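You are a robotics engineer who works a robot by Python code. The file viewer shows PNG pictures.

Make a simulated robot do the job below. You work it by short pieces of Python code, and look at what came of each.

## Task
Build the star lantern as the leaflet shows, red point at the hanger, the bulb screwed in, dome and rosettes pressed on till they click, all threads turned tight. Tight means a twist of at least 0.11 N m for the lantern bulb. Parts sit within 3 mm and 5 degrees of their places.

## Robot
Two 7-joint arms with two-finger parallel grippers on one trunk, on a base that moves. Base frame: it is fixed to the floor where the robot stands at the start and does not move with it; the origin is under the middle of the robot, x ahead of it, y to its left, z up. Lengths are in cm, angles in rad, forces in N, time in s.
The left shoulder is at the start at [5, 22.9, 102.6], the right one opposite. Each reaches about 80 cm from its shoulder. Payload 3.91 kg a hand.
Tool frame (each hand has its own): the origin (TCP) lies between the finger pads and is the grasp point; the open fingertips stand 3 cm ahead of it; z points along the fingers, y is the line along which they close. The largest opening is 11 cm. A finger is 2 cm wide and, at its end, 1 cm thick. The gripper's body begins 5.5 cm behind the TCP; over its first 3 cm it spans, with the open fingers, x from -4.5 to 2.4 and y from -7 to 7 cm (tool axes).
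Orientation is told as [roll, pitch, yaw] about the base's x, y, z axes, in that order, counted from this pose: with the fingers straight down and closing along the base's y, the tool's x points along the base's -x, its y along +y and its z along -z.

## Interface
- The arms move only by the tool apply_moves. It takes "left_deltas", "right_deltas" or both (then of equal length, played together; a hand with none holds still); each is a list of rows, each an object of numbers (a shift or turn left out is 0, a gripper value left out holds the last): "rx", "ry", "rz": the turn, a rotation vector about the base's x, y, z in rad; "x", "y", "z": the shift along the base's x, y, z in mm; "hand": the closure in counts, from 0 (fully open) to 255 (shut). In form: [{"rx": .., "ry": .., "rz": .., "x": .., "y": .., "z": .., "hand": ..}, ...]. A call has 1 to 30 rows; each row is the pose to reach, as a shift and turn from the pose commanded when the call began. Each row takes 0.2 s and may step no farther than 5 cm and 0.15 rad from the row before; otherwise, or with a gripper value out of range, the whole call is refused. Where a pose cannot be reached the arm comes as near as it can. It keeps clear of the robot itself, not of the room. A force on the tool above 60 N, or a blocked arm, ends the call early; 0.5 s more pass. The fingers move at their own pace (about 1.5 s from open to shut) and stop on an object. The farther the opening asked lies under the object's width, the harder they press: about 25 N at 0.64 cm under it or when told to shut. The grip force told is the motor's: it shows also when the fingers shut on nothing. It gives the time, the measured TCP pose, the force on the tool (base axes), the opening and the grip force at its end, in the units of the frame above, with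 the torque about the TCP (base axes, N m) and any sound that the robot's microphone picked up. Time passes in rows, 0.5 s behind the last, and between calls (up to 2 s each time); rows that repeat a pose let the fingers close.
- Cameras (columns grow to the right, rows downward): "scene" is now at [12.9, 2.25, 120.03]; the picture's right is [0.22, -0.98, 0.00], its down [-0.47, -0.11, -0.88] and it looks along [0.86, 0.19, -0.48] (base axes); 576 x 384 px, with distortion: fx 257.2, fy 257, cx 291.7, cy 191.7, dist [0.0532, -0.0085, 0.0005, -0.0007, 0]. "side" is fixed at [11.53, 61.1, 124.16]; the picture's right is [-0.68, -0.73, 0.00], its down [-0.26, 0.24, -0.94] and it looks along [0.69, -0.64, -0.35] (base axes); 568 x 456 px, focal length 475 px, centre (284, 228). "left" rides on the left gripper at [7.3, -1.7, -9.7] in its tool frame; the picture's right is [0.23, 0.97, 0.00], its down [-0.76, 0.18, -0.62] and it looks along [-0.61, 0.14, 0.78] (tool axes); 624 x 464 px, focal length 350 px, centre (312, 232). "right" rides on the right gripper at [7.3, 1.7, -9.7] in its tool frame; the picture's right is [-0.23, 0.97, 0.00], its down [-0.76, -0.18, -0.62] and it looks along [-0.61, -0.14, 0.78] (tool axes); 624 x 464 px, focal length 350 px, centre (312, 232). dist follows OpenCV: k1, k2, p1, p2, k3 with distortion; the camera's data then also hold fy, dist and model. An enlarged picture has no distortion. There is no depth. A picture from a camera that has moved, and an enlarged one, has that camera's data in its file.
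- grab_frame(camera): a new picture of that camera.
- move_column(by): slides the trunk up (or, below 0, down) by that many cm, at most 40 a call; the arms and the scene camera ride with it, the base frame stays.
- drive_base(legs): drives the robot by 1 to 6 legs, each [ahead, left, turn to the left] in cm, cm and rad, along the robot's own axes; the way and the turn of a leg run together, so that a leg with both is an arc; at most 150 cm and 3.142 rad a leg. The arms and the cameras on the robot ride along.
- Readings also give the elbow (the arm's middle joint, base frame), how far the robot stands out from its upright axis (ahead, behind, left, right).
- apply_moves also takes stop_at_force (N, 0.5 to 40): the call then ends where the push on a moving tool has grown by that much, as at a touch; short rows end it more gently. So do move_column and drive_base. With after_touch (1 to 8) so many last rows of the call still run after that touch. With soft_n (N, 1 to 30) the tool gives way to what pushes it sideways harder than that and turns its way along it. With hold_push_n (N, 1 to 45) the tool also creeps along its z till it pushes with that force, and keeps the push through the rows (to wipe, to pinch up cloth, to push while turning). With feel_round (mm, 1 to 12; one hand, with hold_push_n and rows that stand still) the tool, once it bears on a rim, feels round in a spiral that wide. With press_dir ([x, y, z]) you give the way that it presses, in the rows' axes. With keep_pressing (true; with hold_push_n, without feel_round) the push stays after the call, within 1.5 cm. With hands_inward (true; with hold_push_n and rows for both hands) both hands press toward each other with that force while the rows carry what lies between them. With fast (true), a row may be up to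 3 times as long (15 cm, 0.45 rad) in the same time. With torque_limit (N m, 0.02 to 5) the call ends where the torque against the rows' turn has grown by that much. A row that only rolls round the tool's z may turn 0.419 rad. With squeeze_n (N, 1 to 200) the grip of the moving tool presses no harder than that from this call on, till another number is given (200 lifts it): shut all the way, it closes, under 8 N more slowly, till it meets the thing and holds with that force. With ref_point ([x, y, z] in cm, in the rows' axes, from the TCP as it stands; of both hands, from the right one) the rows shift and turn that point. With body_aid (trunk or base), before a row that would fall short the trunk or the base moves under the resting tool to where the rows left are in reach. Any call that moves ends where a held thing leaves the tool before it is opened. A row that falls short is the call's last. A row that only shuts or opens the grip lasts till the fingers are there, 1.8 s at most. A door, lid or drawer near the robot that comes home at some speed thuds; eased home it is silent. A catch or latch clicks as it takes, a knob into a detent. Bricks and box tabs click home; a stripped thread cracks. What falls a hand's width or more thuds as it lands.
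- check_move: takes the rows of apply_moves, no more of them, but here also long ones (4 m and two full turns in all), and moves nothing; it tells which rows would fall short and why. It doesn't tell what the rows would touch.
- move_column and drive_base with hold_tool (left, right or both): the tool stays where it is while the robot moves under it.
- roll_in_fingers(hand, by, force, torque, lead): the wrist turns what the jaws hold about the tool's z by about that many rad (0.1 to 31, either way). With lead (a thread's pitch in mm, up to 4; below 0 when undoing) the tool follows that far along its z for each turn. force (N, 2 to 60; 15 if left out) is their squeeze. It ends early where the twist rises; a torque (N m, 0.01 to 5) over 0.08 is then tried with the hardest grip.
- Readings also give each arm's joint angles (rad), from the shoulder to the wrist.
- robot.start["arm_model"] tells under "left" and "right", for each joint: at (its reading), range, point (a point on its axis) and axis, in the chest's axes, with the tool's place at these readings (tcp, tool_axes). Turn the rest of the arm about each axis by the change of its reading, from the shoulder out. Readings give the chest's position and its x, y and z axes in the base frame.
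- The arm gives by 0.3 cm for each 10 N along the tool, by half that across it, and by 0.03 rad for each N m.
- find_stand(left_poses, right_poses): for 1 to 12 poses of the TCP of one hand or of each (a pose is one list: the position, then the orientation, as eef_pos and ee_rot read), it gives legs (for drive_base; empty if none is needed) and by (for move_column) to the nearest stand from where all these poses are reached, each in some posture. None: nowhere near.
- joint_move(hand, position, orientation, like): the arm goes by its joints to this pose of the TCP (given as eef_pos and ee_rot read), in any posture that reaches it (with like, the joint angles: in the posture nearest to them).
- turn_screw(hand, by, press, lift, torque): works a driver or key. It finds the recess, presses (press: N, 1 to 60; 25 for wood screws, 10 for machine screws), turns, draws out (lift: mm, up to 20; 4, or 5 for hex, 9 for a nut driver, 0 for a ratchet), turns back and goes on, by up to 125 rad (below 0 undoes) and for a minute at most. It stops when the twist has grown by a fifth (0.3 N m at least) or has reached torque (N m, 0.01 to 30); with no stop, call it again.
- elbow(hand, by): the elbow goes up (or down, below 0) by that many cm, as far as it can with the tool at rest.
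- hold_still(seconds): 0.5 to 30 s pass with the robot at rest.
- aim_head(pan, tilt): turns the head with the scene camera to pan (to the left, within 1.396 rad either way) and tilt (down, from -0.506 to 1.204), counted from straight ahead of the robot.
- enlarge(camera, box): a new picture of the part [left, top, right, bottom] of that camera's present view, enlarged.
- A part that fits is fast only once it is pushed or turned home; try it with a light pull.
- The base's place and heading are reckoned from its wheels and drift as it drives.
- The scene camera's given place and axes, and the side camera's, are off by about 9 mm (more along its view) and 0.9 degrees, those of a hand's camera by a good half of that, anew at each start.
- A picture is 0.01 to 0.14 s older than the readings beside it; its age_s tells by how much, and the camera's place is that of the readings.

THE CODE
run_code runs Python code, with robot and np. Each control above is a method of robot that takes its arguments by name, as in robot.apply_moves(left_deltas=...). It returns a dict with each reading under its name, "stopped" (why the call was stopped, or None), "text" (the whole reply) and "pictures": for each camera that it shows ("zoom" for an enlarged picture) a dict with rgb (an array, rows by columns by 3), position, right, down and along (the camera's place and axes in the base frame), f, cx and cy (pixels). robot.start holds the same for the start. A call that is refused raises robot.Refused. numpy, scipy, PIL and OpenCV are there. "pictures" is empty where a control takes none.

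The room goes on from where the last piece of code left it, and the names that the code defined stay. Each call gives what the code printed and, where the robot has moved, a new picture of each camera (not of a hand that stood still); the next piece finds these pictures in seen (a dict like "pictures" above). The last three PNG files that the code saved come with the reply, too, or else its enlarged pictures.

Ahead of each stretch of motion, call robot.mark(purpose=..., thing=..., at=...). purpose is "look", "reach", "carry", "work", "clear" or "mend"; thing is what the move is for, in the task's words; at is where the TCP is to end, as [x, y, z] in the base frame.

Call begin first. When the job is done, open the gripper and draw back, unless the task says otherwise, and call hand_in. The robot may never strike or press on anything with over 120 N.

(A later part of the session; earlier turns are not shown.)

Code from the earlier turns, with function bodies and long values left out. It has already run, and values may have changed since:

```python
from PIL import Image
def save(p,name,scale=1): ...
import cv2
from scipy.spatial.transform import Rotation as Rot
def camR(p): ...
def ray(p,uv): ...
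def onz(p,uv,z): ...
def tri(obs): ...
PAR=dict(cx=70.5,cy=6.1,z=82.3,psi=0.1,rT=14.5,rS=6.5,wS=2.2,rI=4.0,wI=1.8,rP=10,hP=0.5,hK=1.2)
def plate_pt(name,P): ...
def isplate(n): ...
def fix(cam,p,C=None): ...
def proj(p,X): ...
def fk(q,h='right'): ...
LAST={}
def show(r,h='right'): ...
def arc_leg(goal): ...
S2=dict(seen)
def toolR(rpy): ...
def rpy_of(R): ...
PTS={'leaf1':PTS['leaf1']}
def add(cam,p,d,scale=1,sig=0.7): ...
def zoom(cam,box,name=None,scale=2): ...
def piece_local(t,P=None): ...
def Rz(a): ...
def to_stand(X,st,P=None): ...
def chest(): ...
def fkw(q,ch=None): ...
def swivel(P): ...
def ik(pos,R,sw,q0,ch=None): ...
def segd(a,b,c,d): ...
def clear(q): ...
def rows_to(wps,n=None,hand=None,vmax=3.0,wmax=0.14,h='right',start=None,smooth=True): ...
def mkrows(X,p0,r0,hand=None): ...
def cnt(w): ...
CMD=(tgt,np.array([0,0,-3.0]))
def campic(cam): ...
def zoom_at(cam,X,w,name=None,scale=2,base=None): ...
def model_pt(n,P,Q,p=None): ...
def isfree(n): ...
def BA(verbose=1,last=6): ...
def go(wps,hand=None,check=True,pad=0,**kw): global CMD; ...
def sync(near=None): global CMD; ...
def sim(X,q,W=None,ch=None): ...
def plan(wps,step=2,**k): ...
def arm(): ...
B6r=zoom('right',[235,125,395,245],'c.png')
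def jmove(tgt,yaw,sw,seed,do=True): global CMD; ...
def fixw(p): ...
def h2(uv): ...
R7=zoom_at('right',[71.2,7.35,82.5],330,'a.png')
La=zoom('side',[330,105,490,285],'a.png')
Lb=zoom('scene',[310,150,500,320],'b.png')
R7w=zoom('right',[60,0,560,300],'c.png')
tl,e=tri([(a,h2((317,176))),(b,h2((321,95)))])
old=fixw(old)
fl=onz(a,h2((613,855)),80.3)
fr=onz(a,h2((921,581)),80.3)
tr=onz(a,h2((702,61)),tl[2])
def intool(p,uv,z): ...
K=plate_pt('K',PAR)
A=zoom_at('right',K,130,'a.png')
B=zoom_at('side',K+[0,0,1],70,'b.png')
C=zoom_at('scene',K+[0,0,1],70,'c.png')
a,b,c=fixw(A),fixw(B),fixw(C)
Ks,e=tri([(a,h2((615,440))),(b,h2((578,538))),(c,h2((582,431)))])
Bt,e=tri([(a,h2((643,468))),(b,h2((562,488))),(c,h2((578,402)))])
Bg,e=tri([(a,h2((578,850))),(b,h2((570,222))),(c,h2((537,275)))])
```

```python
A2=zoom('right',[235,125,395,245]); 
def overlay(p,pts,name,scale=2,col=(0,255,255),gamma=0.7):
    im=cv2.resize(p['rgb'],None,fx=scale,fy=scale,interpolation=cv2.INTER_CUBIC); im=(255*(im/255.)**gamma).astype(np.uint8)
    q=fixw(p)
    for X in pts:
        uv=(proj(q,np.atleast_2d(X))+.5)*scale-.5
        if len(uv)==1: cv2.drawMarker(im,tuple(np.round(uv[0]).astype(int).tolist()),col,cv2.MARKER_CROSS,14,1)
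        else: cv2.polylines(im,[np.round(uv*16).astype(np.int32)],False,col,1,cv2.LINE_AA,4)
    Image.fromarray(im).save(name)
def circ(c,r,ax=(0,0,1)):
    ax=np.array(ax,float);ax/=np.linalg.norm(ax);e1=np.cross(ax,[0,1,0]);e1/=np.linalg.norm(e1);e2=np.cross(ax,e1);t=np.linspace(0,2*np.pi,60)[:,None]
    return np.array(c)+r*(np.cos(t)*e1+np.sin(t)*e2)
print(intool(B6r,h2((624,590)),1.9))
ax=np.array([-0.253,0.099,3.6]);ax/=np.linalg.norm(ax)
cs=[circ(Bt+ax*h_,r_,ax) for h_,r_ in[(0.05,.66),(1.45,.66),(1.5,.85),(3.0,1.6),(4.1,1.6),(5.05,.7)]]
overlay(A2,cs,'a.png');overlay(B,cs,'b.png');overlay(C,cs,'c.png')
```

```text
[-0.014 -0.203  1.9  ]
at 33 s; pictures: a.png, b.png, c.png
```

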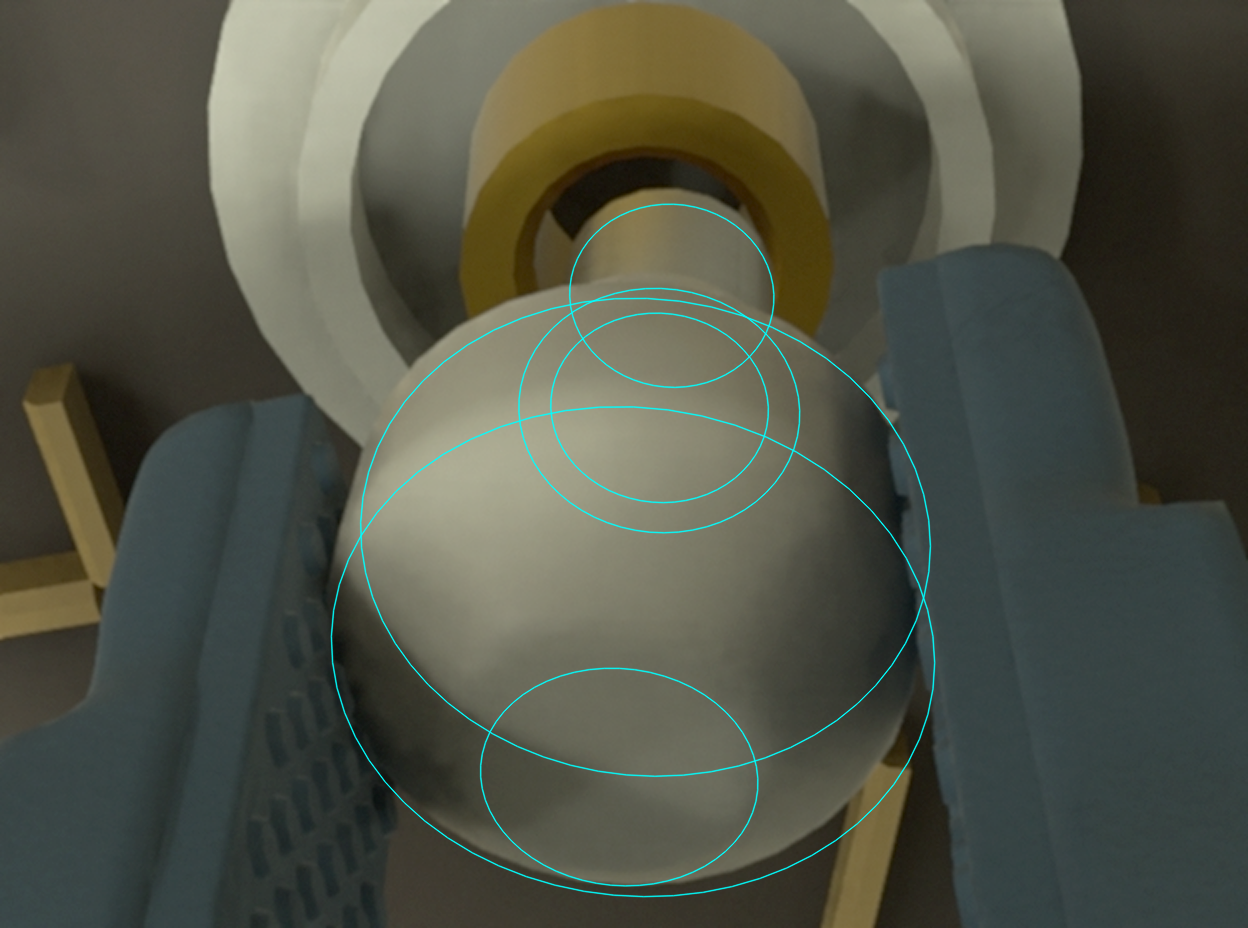

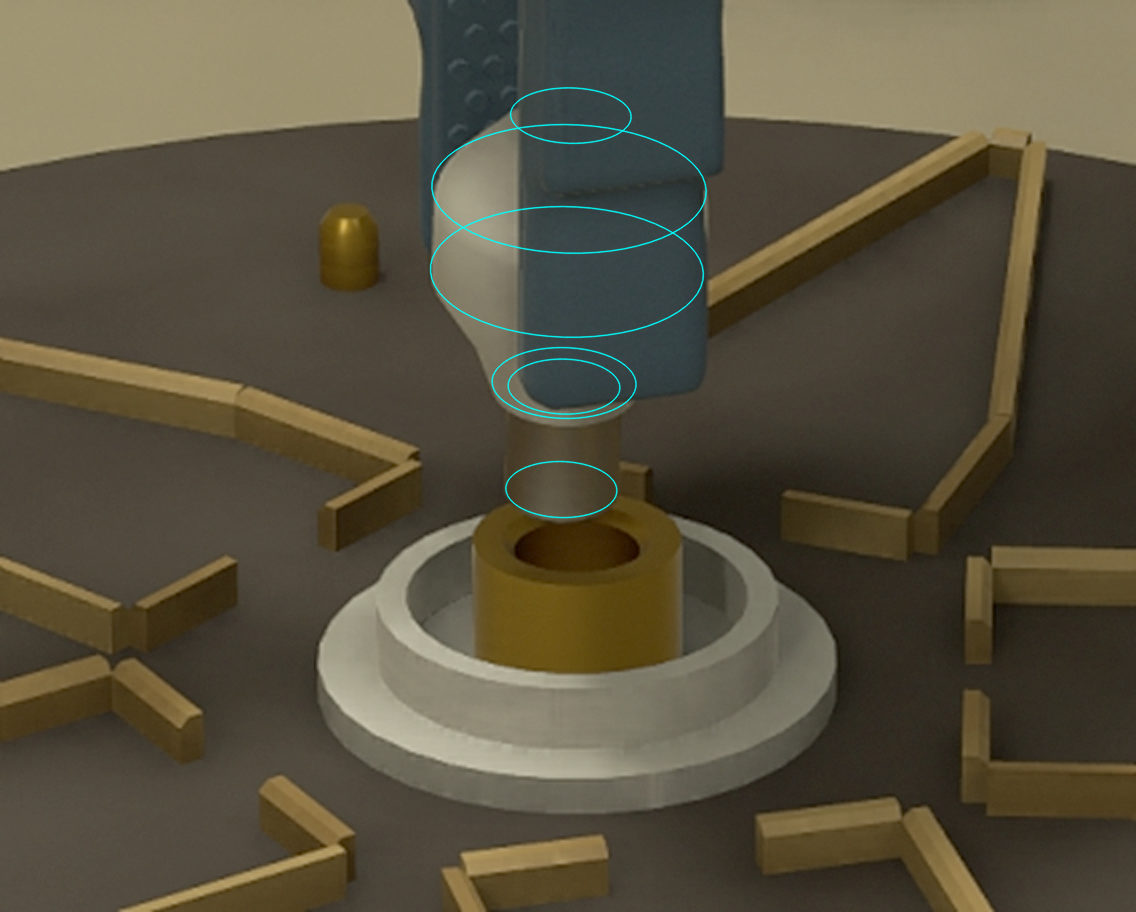

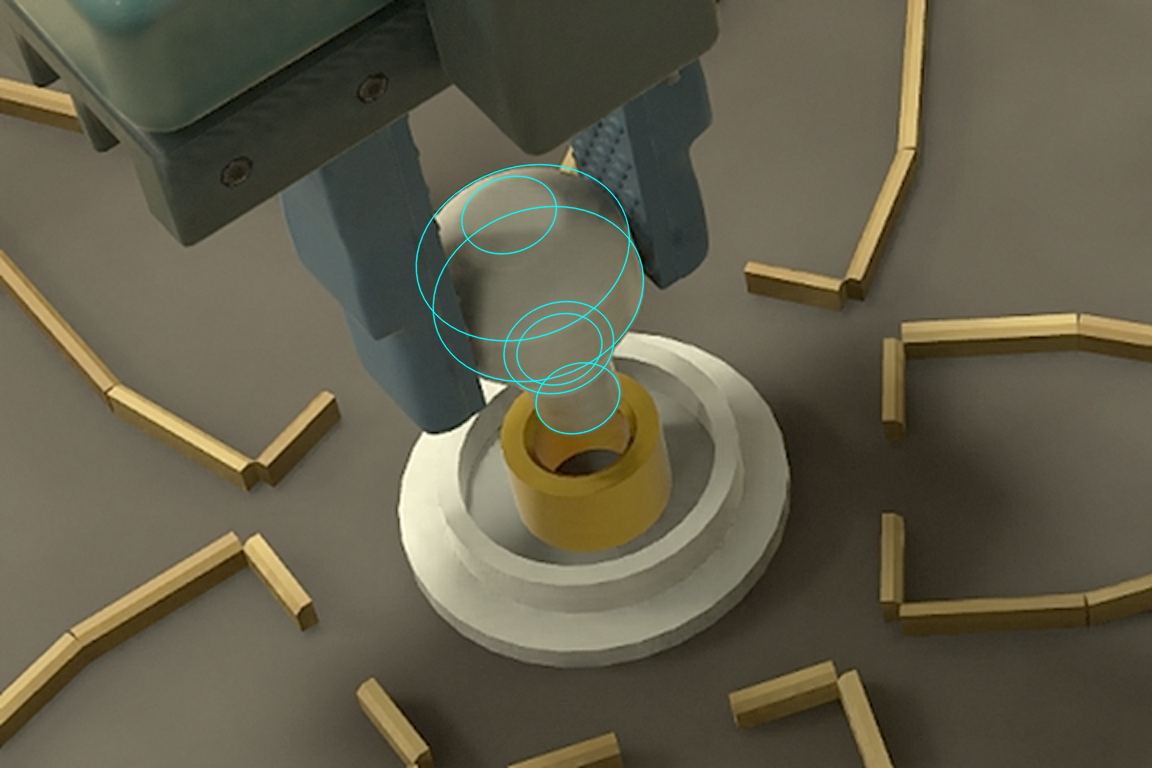

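```python
Rc=Rot.from_rotvec(np.cross(ax,[0,0,1])).as_matrix()
d=Ks-Bt;d[2]=0
tp=A['tp']; sh=Bt+d+Rc@(tp-Bt)-tp; rp=rpy_of(Rc@toolR(CMD[1])); p1=CMD[0]+sh; print(sh,rp)
robot.mark(purpose='carry',thing='lantern bulb',at=(p1-[0,0,1.2]).tolist())
X=np.array([np.r_[CMD[0]+sh*.6,CMD[1]*.4+rp*.6]]+[np.r_[p1-[0,0,z],rp] for z in (0.05,.2,.35,.5,.62,.74,.86,.98,1.1,1.22,1.34,1.46,1.58,1.7,1.82)])
r=robot.apply_moves(right_deltas=mkrows(X,*CMD),stop_at_force=3);show(r);sync()
A=zoom_at('right',K,130,'a.png');B=zoom_at('side',K+[0,0,1],70,'b.png');C=zoom_at('scene',K+[0,0,1],70,'c.png')
```

```text
[ 0.204 -0.201 -0.005] [-0.075 -0.004 -2.   ]
t 36.2 stopped stopped in row 11 (right hand): the force on the tool changed by as much as was asked; the commanded pose now lies on the row's line, as far along as the tool got | pos [71.29, 7.25, 88.27] rot [-0.074, -0.005, -2.0] F [-0.7, 0.4, 0.0] T [0.02, -0.02, -0.01] open 3.05 grip 11.8
   q [1.449, 0.515, -1.92, 1.44, -1.564, 1.107, 0.74] elbow [80.04, -19.62, 119.32] base [31.47, -25.2, 0.949] chest [31.14, -25.0, 123.64]
   >> right joints allow a turn about the tool's z of: [2.269, -3.665]
   >> stops so far: 1
   >> stopped in row 11 (right hand): the force on the tool changed by as much as was asked; the commanded pose now lies on the row's line, as far along as the tool got
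at 36 s; pictures: scene, right, side, a.png, b.png, c.png
```

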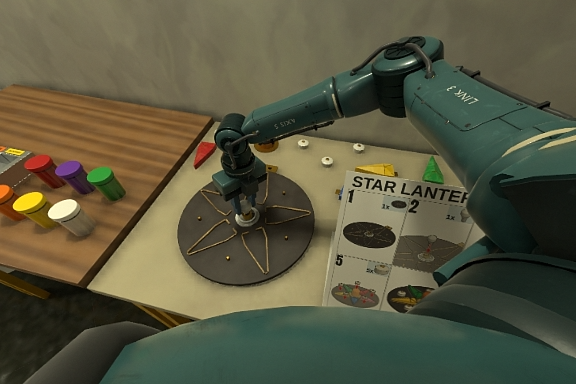

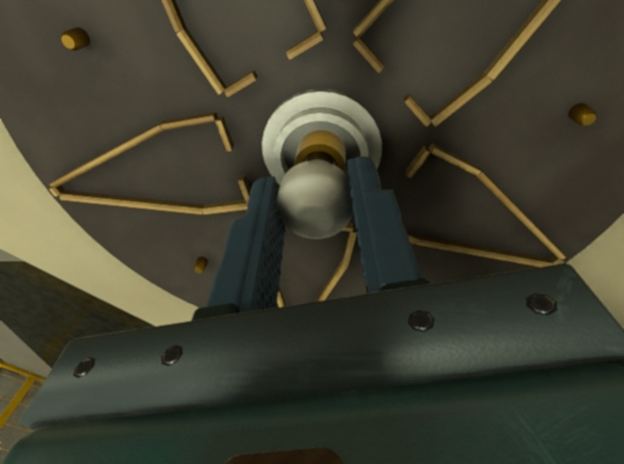

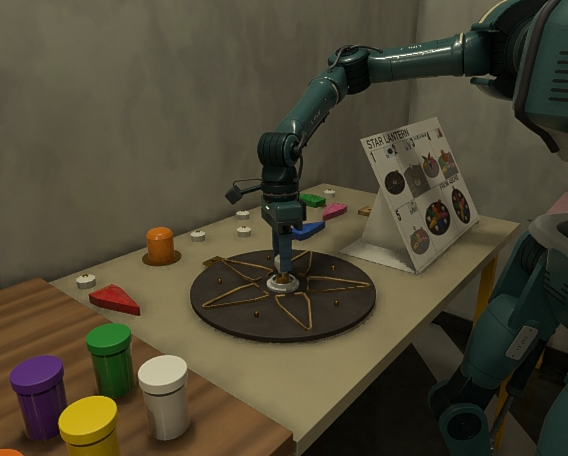

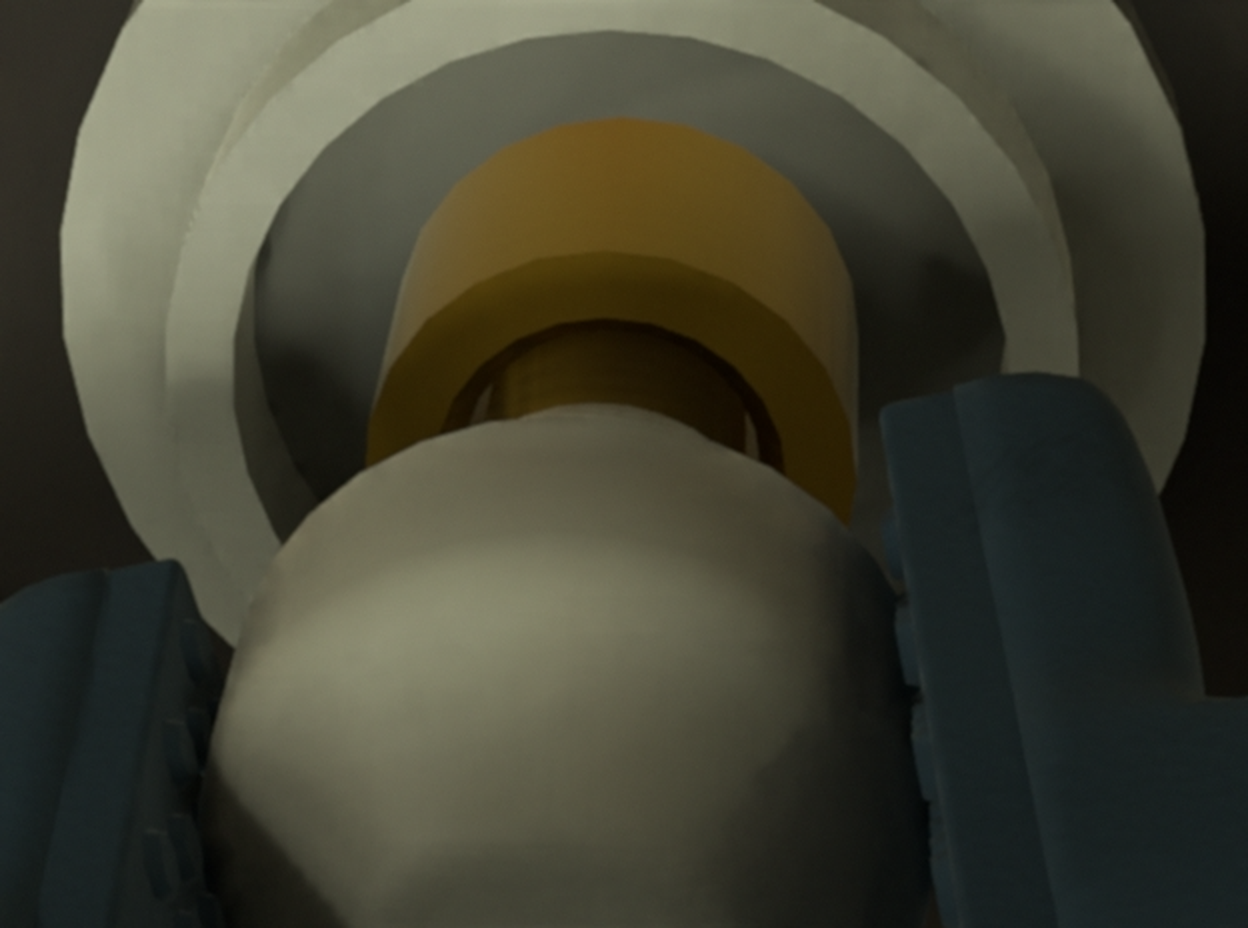

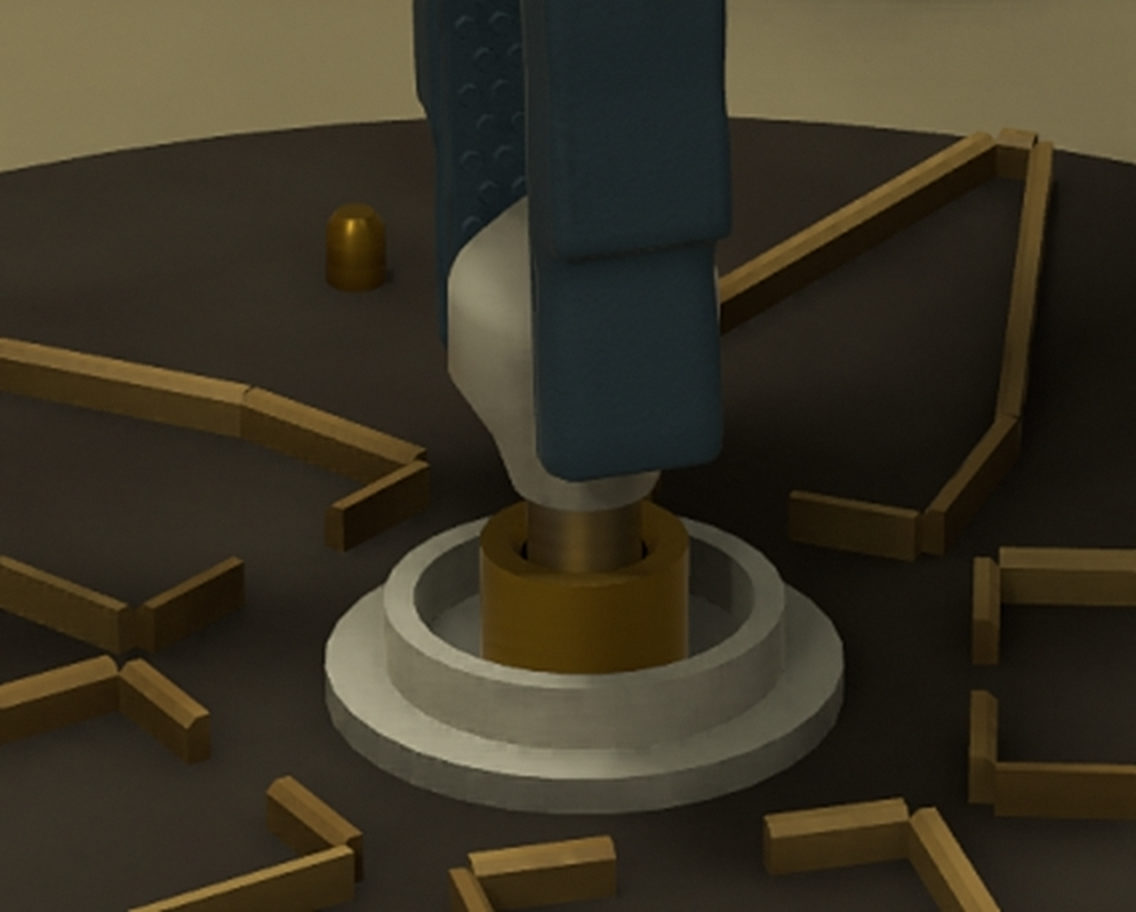

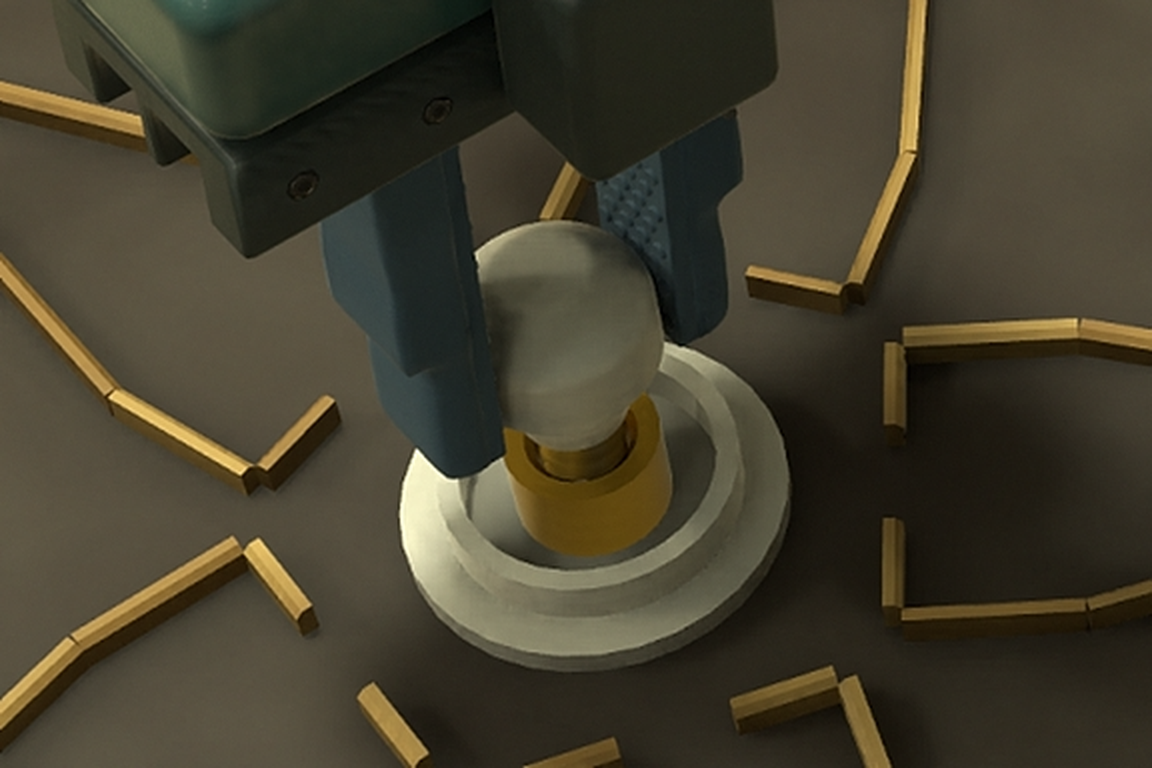

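```python
Rt=toolR(LAST['right_ee_rot']); ref=Rt@np.array([-0.03,0.10,5.45]); print(ref,CMD[0]+ref)
robot.mark(purpose='work',thing='lantern bulb',at=[71.15,7.45,88.1])
rows=[dict(rz=0.)]+[dict(rz=-0.145*i) for i in range(1,15)]
r=robot.apply_moves(right_deltas=rows,ref_point=ref.tolist(),hold_push_n=3,press_dir=[0,0,-1],torque_limit=0.12);show(r);sync(-4.0)
B=zoom_at('side',K+[0,0,1],70,'b.png');C=zoom_at('scene',K+[0,0,1],70,'c.png')
```

```text
[-0.3    0.074 -5.442] [70.99   7.324 82.828]
t 39.7 stopped None | pos [70.87, 7.07, 88.16] rot [-0.08, -0.002, 2.25] F [4.5, -1.0, 1.0] T [-0.03, -0.05, 0.01] open 3.06 grip 12.2
   q [1.403, 0.52, -1.861, 1.531, -1.794, 1.175, 2.934] elbow [79.84, -20.17, 118.2] base [31.47, -25.2, 0.949] chest [31.15, -25.02, 123.64]
   >> right joints allow a turn about the tool's z of: [0.0, -5.934]
   >> stops so far: 1
at 40 s; pictures: scene, right, side, b.png, c.png
```

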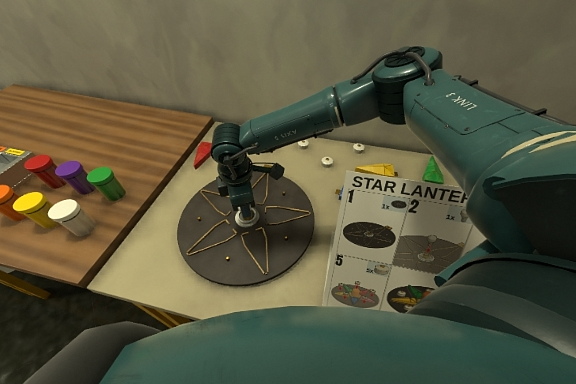

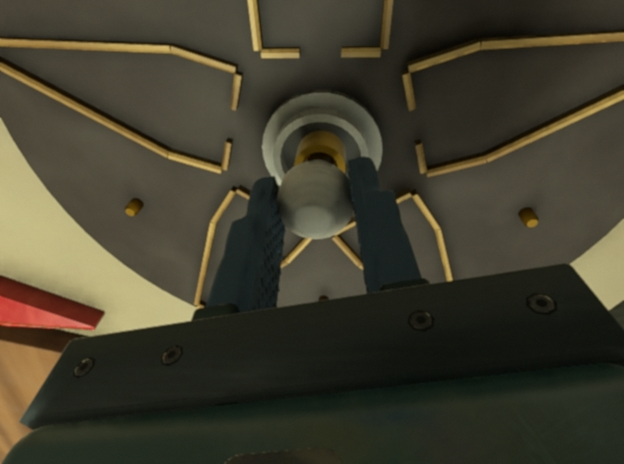

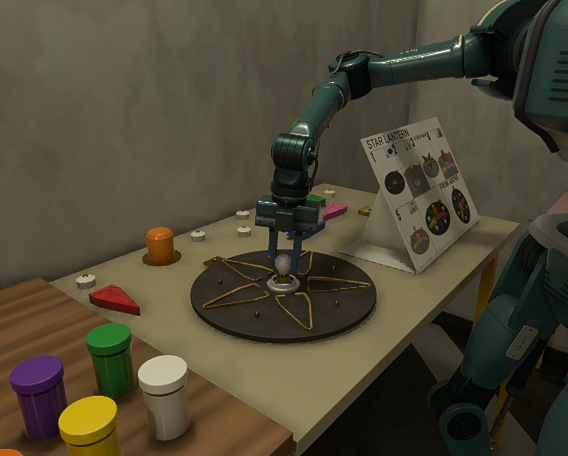

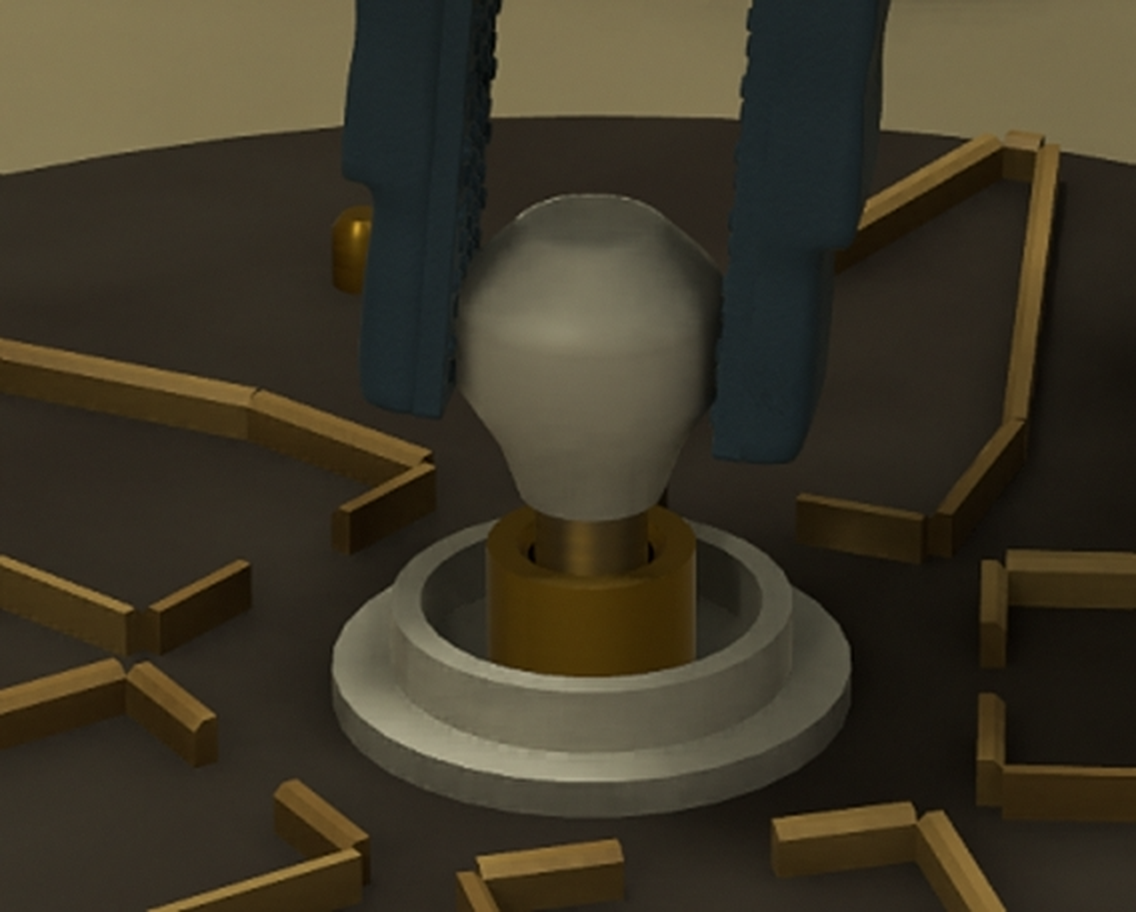

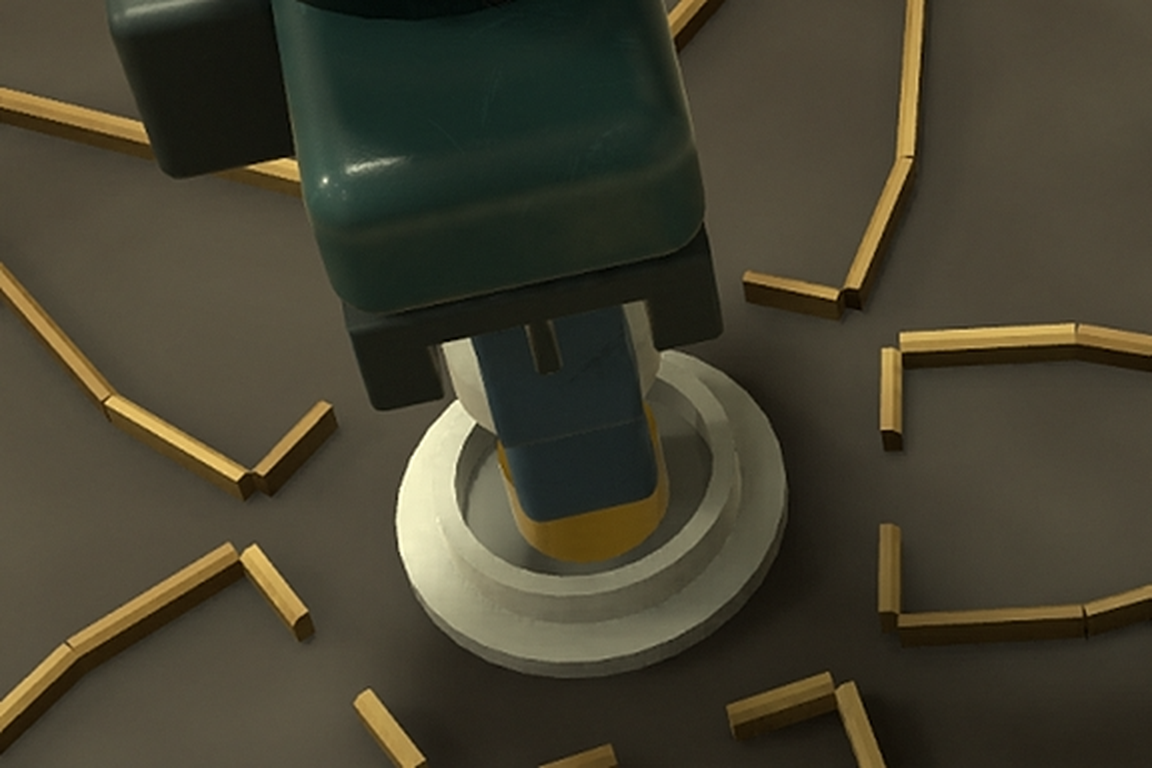

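```python
b,c=fixw(B),fixw(C)
K2,e=tri([(b,h2((592,542))),(c,h2((579.5,441)))]);print(K2,e,Ks)
tp,tR=B['tp'],B['tR']
print((np.array([K2[0],K2[1],tp[2]-1.9])-tp)@tR)
A=zoom('right',[100,20,560,300],'a.png')
for nm,rows,kw in [('ref',[dict(rz=0.4*i,z=.2*i) for i in range(1,12)],dict(ref_point=[.1,.1,0])),('plain',[dict(rz=0.4*i,z=.2*i,x=.1*i) for i in range(1,12)],{})]:
    try: print(nm,robot.check_move(right_deltas=rows,**kw)['text'])
    except Exception as ex: print(nm,ex)
```

```text
[70.954  7.343 83.326] [0.004 0.004] [71.146  7.452 83.299]
[-0.156 -0.084  1.913]
ref every row is in reach
plain every row is in reach
at 40 s; pictures: scene, side, a.png
```

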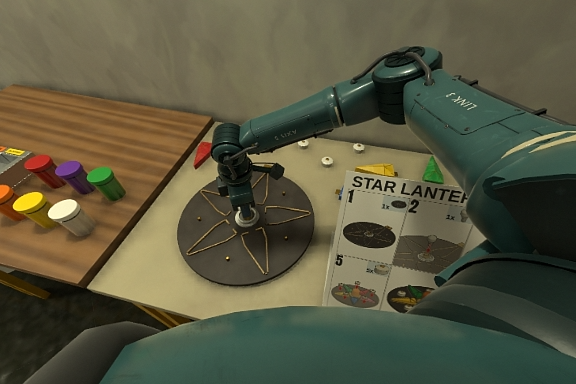

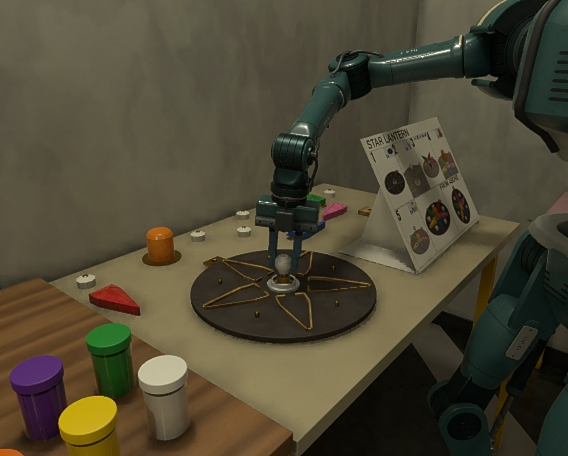

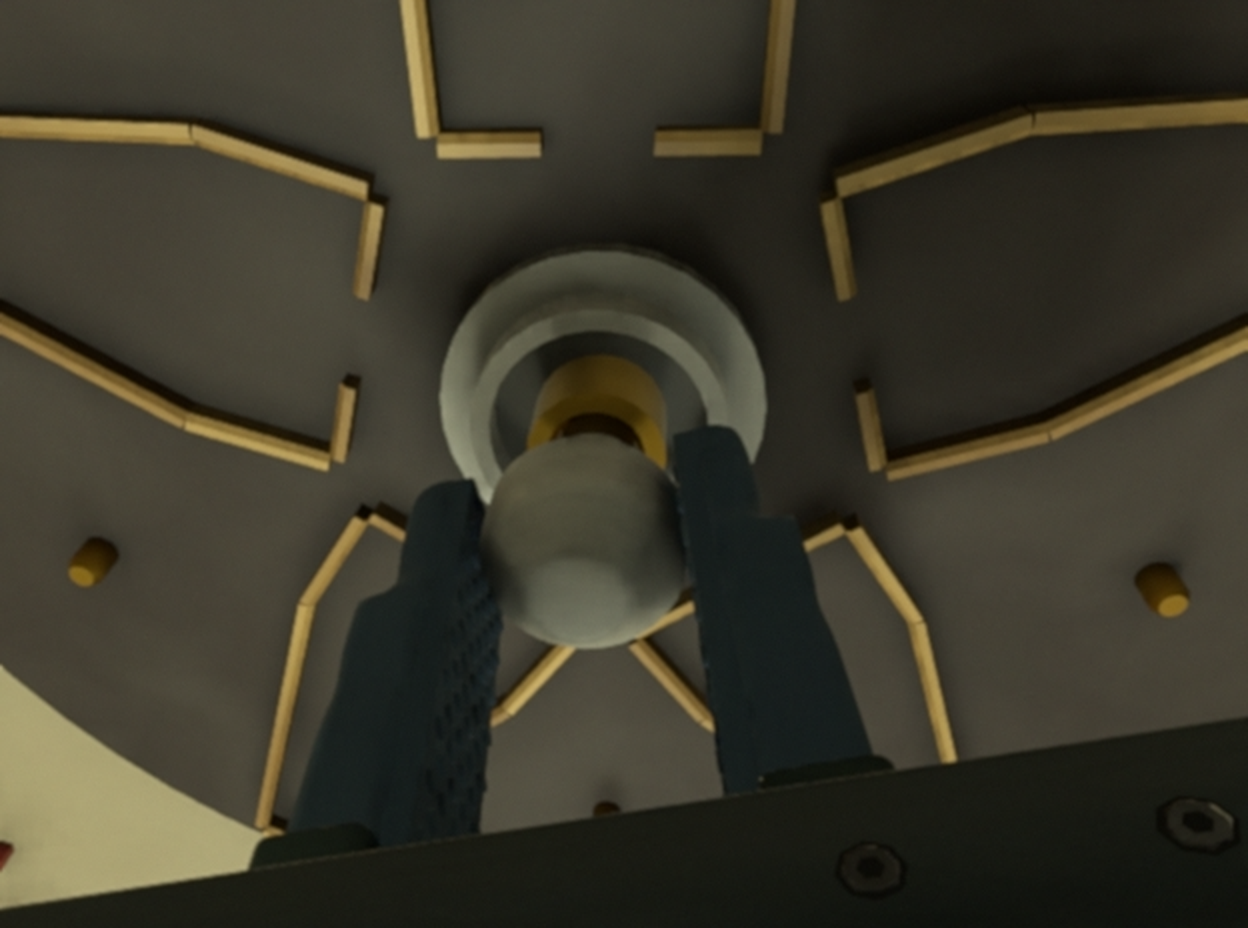

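```python
robot.mark(purpose='work',thing='lantern bulb',at=[70.97,7.37,87.5])
X=np.r_[[np.r_[CMD[0],CMD[1]]],rows_to([([70.97,7.37,88.1],-2.6)],wmax=.145)]
r=robot.apply_moves(right_deltas=mkrows(X,*CMD,hand=cnt(4.2)));show(r);CMD=(X[-1][:3].copy(),X[-1][3:].copy())
r=robot.roll_in_fingers(hand='right',by=22,force=10,torque=0.15,lead=2.8);show(r);sync()
B=zoom_at('side',K+[0,0,1],70,'b.png');C=zoom_at('scene',K+[0,0,1],70,'c.png')
```

```text
t 43.0 stopped None | pos [70.89, 7.5, 87.93] rot [0.006, -0.004, -2.596] F [-0.1, 0.8, -0.6] T [0.0, -0.01, 0.03] open 4.18 grip 0.1
   q [1.419, 0.48, -1.881, 1.438, -1.66, 1.183, 1.401] elbow [79.31, -18.58, 118.73] base [31.47, -25.2, 0.949] chest [31.14, -24.99, 123.71]
   >> right joints allow a turn about the tool's z of: [1.571, -4.363]
   >> stops so far: 1
t 79.1 stopped the twist at the wrist rose to the torque asked for | pos [70.93, 7.4, 87.43] rot [0.008, -0.018, -2.606] F [-0.2, 0.3, 0.6] T [0.01, 0.03, 0.01] open 4.8 grip 0.0
   q [1.161, 0.503, -1.504, 1.417, -1.894, 1.398, 1.347] elbow [78.23, -20.76, 112.87] base [31.47, -25.2, 0.949] chest [31.14, -25.0, 123.71]
   >> left_mean force: [0.2, 0.24, 0.05]
   >> right_mean force: [-0.38, 0.09, 0.39]
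   >> stops so far: 1
   >> fingers rolled: 13.16
   >> strokes: 6
   >> stopped: the twist at the wrist rose to the torque asked for
at 79 s; pictures: scene, right, side, b.png, c.png
```

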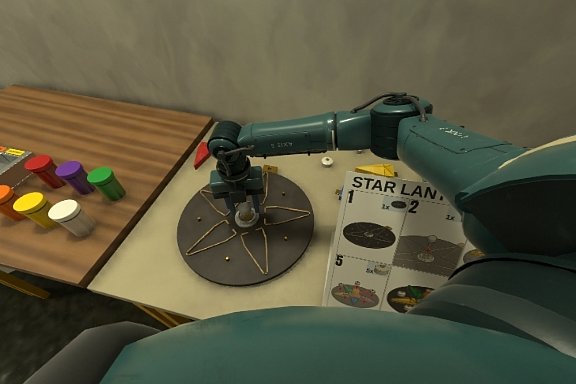

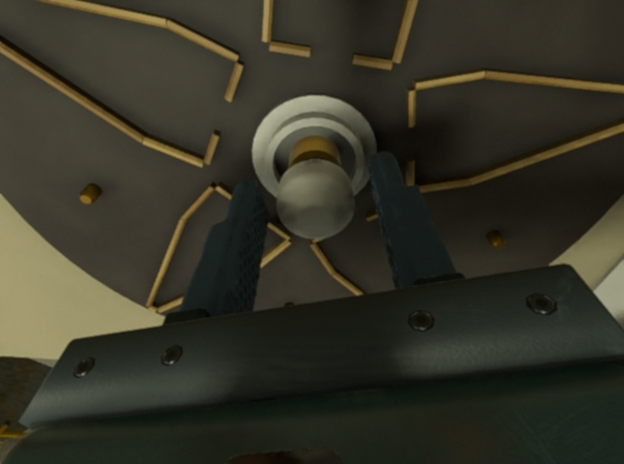

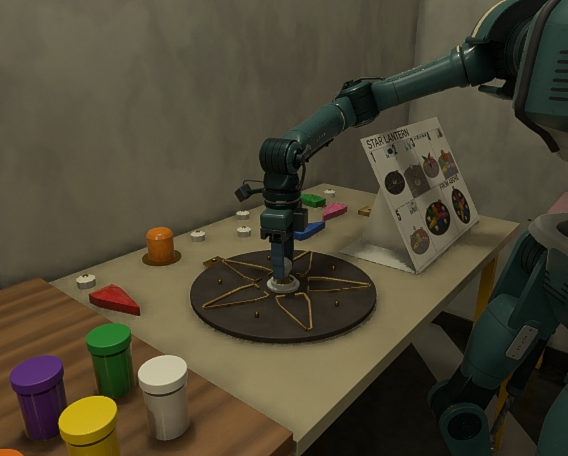

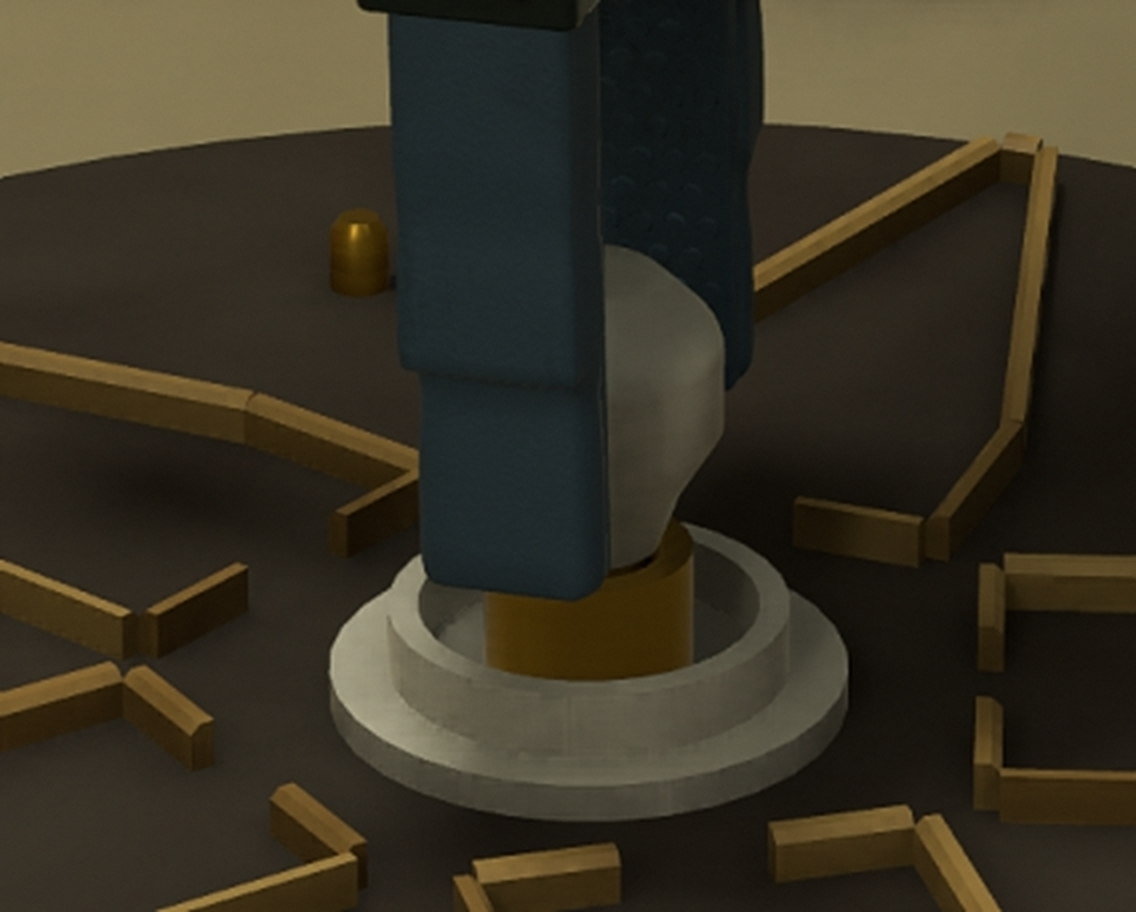

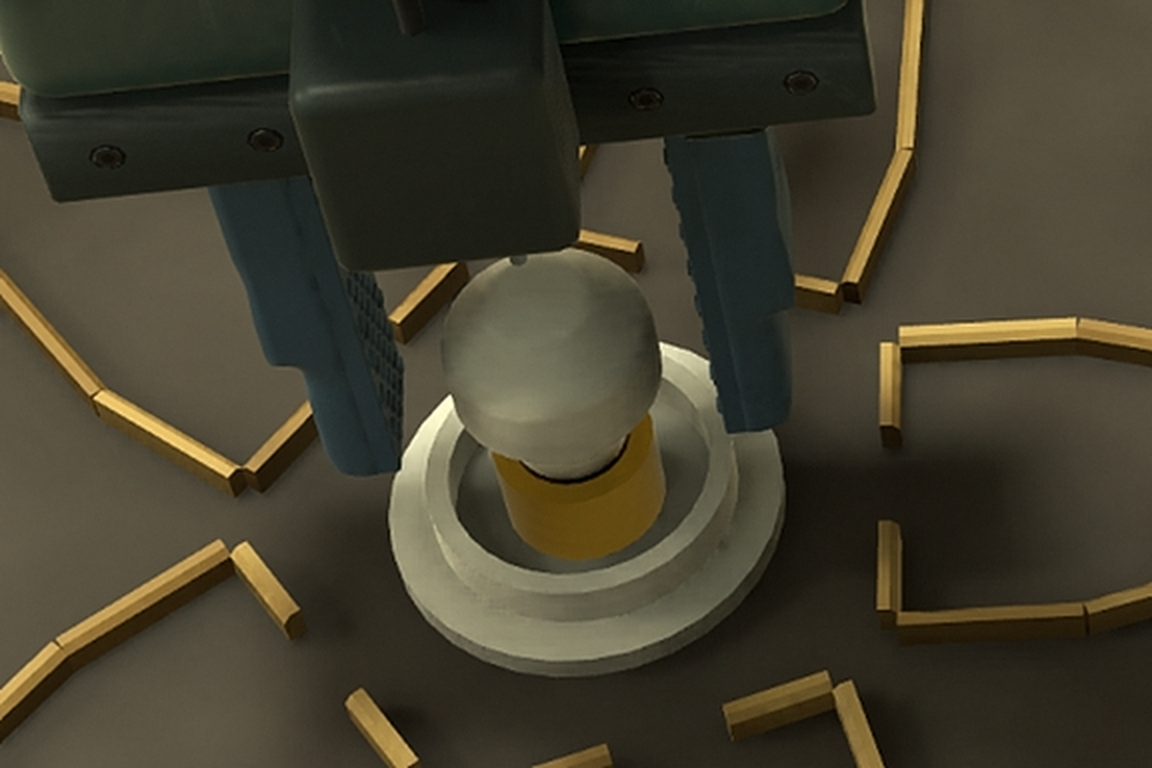

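```python
arm()
def leafcheck(name=None):
    p=zoom('side',[330,105,490,285],name); out=[]
    g0=cv2.cvtColor(La['rgb'],cv2.COLOR_RGB2GRAY);g1=cv2.cvtColor(p['rgb'],cv2.COLOR_RGB2GRAY)
    for (u,v) in[(245,195),(355,290),(412,255)]:
        m=cv2.matchTemplate(g1[v-60:v+60,u-60:u+60],g0[v-30:v+30,u-30:u+30],cv2.TM_CCOEFF_NORMED);_,mx,_,loc=cv2.minMaxLoc(m);out.append((loc[0]-30,loc[1]-30,round(mx,2)))
    print('leaflet shift px (15 px = 1 cm)',out)
leafcheck()
A=zoom('right',[215,120,415,268],'a.png')
q=np.array(LAST['right_joint angles'])
X=rows_to([([71,7.4,97],-2.6)]);o=sim(X,q);print([clear(x[0]) for x in o],swivel(fkw(o[-1][0])[2]),fkw(o[-1][0])[2][3])
def plan(wps,step=2,q=None,start=None,**k):
    X=rows_to(wps,start=start,**k); o=sim(X,LAST['right_joint angles'] if q is None else q)
    for i in sorted(set(list(range(0,len(X),step))+[len(X)-1])):
        qq,e=o[i];P=fkw(qq)[2]; print(i+1,X[i][[0,1,2,5]].round(1),qq.round(2),'%.3f'%e,P[3].round(0),'sw %.2f'%swivel(P),clear(qq))
    if len(X)<=30 and q is None: print(robot.check_move(right_deltas=mkrows(X,*CMD))['text'])
    return o[-1][0]
for sw in(0.75,1.0):
    q1,e,P=ik(np.array([71,7.4,97.]),toolR([0,0,-2.6]),sw,q);print('---',sw,P[3])
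    q2=plan([([88,-6,99],-3.2),([96.4,-35.9,94],-4.378),([96.4,-35.9,83.7],-4.378)],3,q=q1,start=([71,7.4,97],[0,0,-2.6]))
    q3=plan([([96.4,-35.9,94],-4.378),([90,-8,97],-2.2),([74,1.5,92],-1.1),([74,1.5,85],-1.1)],4,q=q2,start=([96.4,-35.9,83.7],[0,0,-4.378]))
```

```text
swivel 1.70 clear [ 7.7  6.5 22.7]
leaflet shift px (15 px = 1 cm) [(0, 0, 1.0), (0, 0, 0.99), (0, 0, 0.99)]
[array([ 8.7,  7.7, 22.7]), array([ 9.7,  8.9, 22.6]), array([10.6, 10.2, 22.5]), array([11.6, 11.6, 22.5])] 1.7249300719363334 [ 80.041 -21.265 116.709]
--- 0.75 [ 75.61  -16.073 134.212]
1 [73.3  5.6 97.3 -2.7] [ 2.01  0.37 -2.5   1.6  -1.05  0.88  1.33] 0.000 [ 77. -18. 135.] sw 0.74 [24.8 20.7 20.7]
4 [80.   0.3 98.1 -2.9] [ 2.06  0.58 -2.56  1.64 -1.11  0.91  1.41] 0.000 [ 80. -24. 135.] sw 0.79 [24.5 19.3 17.1]
7 [86.6 -5.2 98.8 -3.2] [ 2.09  0.81 -2.55  1.61 -1.18  1.    1.48] 0.000 [ 82. -31. 133.] sw 0.91 [23.6 20.3 17.3]
10 [ 89.9 -12.8  97.9  -3.5] [ 2.13  1.09 -2.55  1.69 -1.35  1.08  1.7 ] 0.000 [ 83. -39. 131.] sw 1.06 [22.2 20.2 17.7]
13 [ 92.2 -21.   96.5  -3.8] [ 2.2   1.4  -2.55  1.74 -1.52  1.2   1.88] 0.000 [ 81. -47. 126.] sw 1.25 [19.6 17.8 18.3]
16 [ 94.5 -29.2  95.1  -4.1] [ 2.28  1.7  -2.51  1.7  -1.68  1.36  1.98] 0.000 [ 77. -53. 121.] sw 1.48 [14.6 13.1 19. ]
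19 [ 96.3 -35.6  92.1  -4.4] [ 2.27  1.84 -2.48  1.6  -1.75  1.35  2.03] 0.000 [ 75. -55. 118.] sw 1.53 [12.8  9.8 19.6]
22 [ 96.4 -35.9  83.7  -4.4] [ 1.82  1.55 -2.56  1.44 -1.44  0.84  2.03] 0.000 [ 79. -50. 123.] sw 0.96 [16.2 11.3 19.9]
1 [ 96.4 -35.9  86.6  -4.4] [ 1.89  1.65 -2.47  1.5  -1.56  1.    2.05] 0.000 [ 78. -53. 122.] sw 1.14 [15.7 11.1 19.6]
5 [ 95.8 -33.3  94.3  -4.2] [ 1.97  1.75 -2.23  1.65 -1.66  1.31  1.93] 0.000 [ 76. -55. 121.] sw 1.44 [15.3 12.7 19.5]
9 [ 94.2 -26.4  95.   -3.6] [ 1.96  1.57 -2.27  1.7  -1.61  1.27  1.57] 0.000 [ 79. -51. 123.] sw 1.36 [16.8 15.1 19.3]
13 [ 92.6 -19.4  95.8  -3.1] [ 1.93  1.37 -2.27  1.69 -1.54  1.21  1.19] 0.000 [ 82. -45. 125.] sw 1.27 [18.7 17.6 19. ]
17 [ 91.  -12.4  96.5  -2.5] [ 1.88  1.16 -2.24  1.63 -1.46  1.18  0.76] 0.000 [ 83. -39. 127.] sw 1.21 [19.7 19.3 18.8]
21 [87.1 -6.3 96.1 -2. ] [ 1.81  0.98 -2.19  1.61 -1.44  1.15  0.37] 0.000 [ 84. -34. 127.] sw 1.17 [19.8 18.2 17.1]
25 [79.2 -1.6 93.6 -1.5] [ 1.74  0.8  -2.17  1.69 -1.5   1.09  0.1 ] 0.000 [ 83. -28. 126.] sw 1.15 [19.4 14.2 15.1]
29 [74.   1.5 87.9 -1.1] [ 1.6   0.62 -2.17  1.62 -1.57  0.99 -0.09] 0.000 [ 81. -22. 123.] sw 1.12 [17.2 11.  16.6]
30 [74.   1.5 85.  -1.1] [ 1.54  0.59 -2.19  1.57 -1.6   0.94 -0.09] 0.000 [ 81. -22. 122.] sw 1.10 [15.9  9.6 16.8]
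--- 1.0 [ 78.285 -17.951 130.428]
1 [73.3  5.6 97.3 -2.7] [ 1.87  0.5  -2.26  1.6  -1.28  1.05  1.42] 0.000 [ 79. -20. 131.] sw 1.00 [22.4 19.2 20.7]
4 [80.   0.3 98.1 -2.9] [ 1.94  0.7  -2.33  1.64 -1.29  1.06  1.48] 0.000 [ 82. -26. 131.] sw 1.01 [22.5 18.6 17.1]
7 [86.6 -5.2 98.8 -3.2] [ 2.01  0.88 -2.4   1.61 -1.29  1.09  1.52] 0.000 [ 83. -32. 131.] sw 1.04 [22.4 20.  17.3]
10 [ 89.9 -12.8  97.9  -3.5] [ 2.11  1.11 -2.51  1.69 -1.37  1.11  1.7 ] 0.000 [ 83. -39. 130.] sw 1.09 [21.9 20.1 17.7]
13 [ 92.2 -21.   96.5  -3.8] [ 2.2   1.4  -2.55  1.74 -1.52  1.2   1.88] 0.000 [ 81. -47. 126.] sw 1.25 [19.5 17.8 18.3]
16 [ 94.5 -29.2  95.1  -4.1] [ 2.28  1.69 -2.5   1.7  -1.68  1.35  1.98] 0.000 [ 77. -53. 121.] sw 1.47 [14.7 13.1 19. ]
19 [ 96.3 -35.6  92.1  -4.4] [ 2.26  1.84 -2.47  1.6  -1.75  1.35  2.03] 0.000 [ 75. -55. 118.] sw 1.53 [12.9  9.8 19.6]
22 [ 96.4 -35.9  83.7  -4.4] [ 1.82  1.55 -2.56  1.44 -1.44  0.84  2.03] 0.000 [ 79. -50. 123.] sw 0.96 [16.2 11.3 19.9]
1 [ 96.4 -35.9  86.6  -4.4] [ 1.89  1.65 -2.47  1.5  -1.56  1.    2.05] 0.000 [ 78. -53. 122.] sw 1.14 [15.7 11.1 19.6]
5 [ 95.8 -33.3  94.3  -4.2] [ 1.97  1.75 -2.23  1.65 -1.66  1.31  1.93] 0.000 [ 76. -55. 121.] sw 1.44 [15.3 12.7 19.5]
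9 [ 94.2 -26.4  95.   -3.6] [ 1.96  1.57 -2.27  1.7  -1.61  1.27  1.57] 0.000 [ 79. -51. 123.] sw 1.36 [16.8 15.1 19.3]
13 [ 92.6 -19.4  95.8  -3.1] [ 1.93  1.37 -2.27  1.69 -1.54  1.21  1.19] 0.000 [ 82. -45. 125.] sw 1.27 [18.7 17.6 19. ]
17 [ 91.  -12.4  96.5  -2.5] [ 1.88  1.16 -2.24  1.63 -1.46  1.18  0.76] 0.000 [ 83. -39. 127.] sw 1.21 [19.7 19.3 18.8]
21 [87.1 -6.3 96.1 -2. ] [ 1.81  0.98 -2.19  1.61 -1.44  1.15  0.37] 0.000 [ 84. -34. 127.] sw 1.17 [19.8 18.2 17.1]
25 [79.2 -1.6 93.6 -1.5] [ 1.74  0.8  -2.17  1.69 -1.5   1.09  0.1 ] 0.000 [ 83. -28. 126.] sw 1.15 [19.4 14.2 15.1]
29 [74.   1.5 87.9 -1.1] [ 1.6   0.62 -2.17  1.62 -1.57  0.99 -0.09] 0.000 [ 81. -22. 123.] sw 1.12 [17.2 11.  16.6]
30 [74.   1.5 85.  -1.1] [ 1.54  0.59 -2.19  1.57 -1.6   0.94 -0.09] 0.000 [ 81. -22. 122.] sw 1.10 [15.9  9.6 16.8]
at 79 s; pictures: a.png
```

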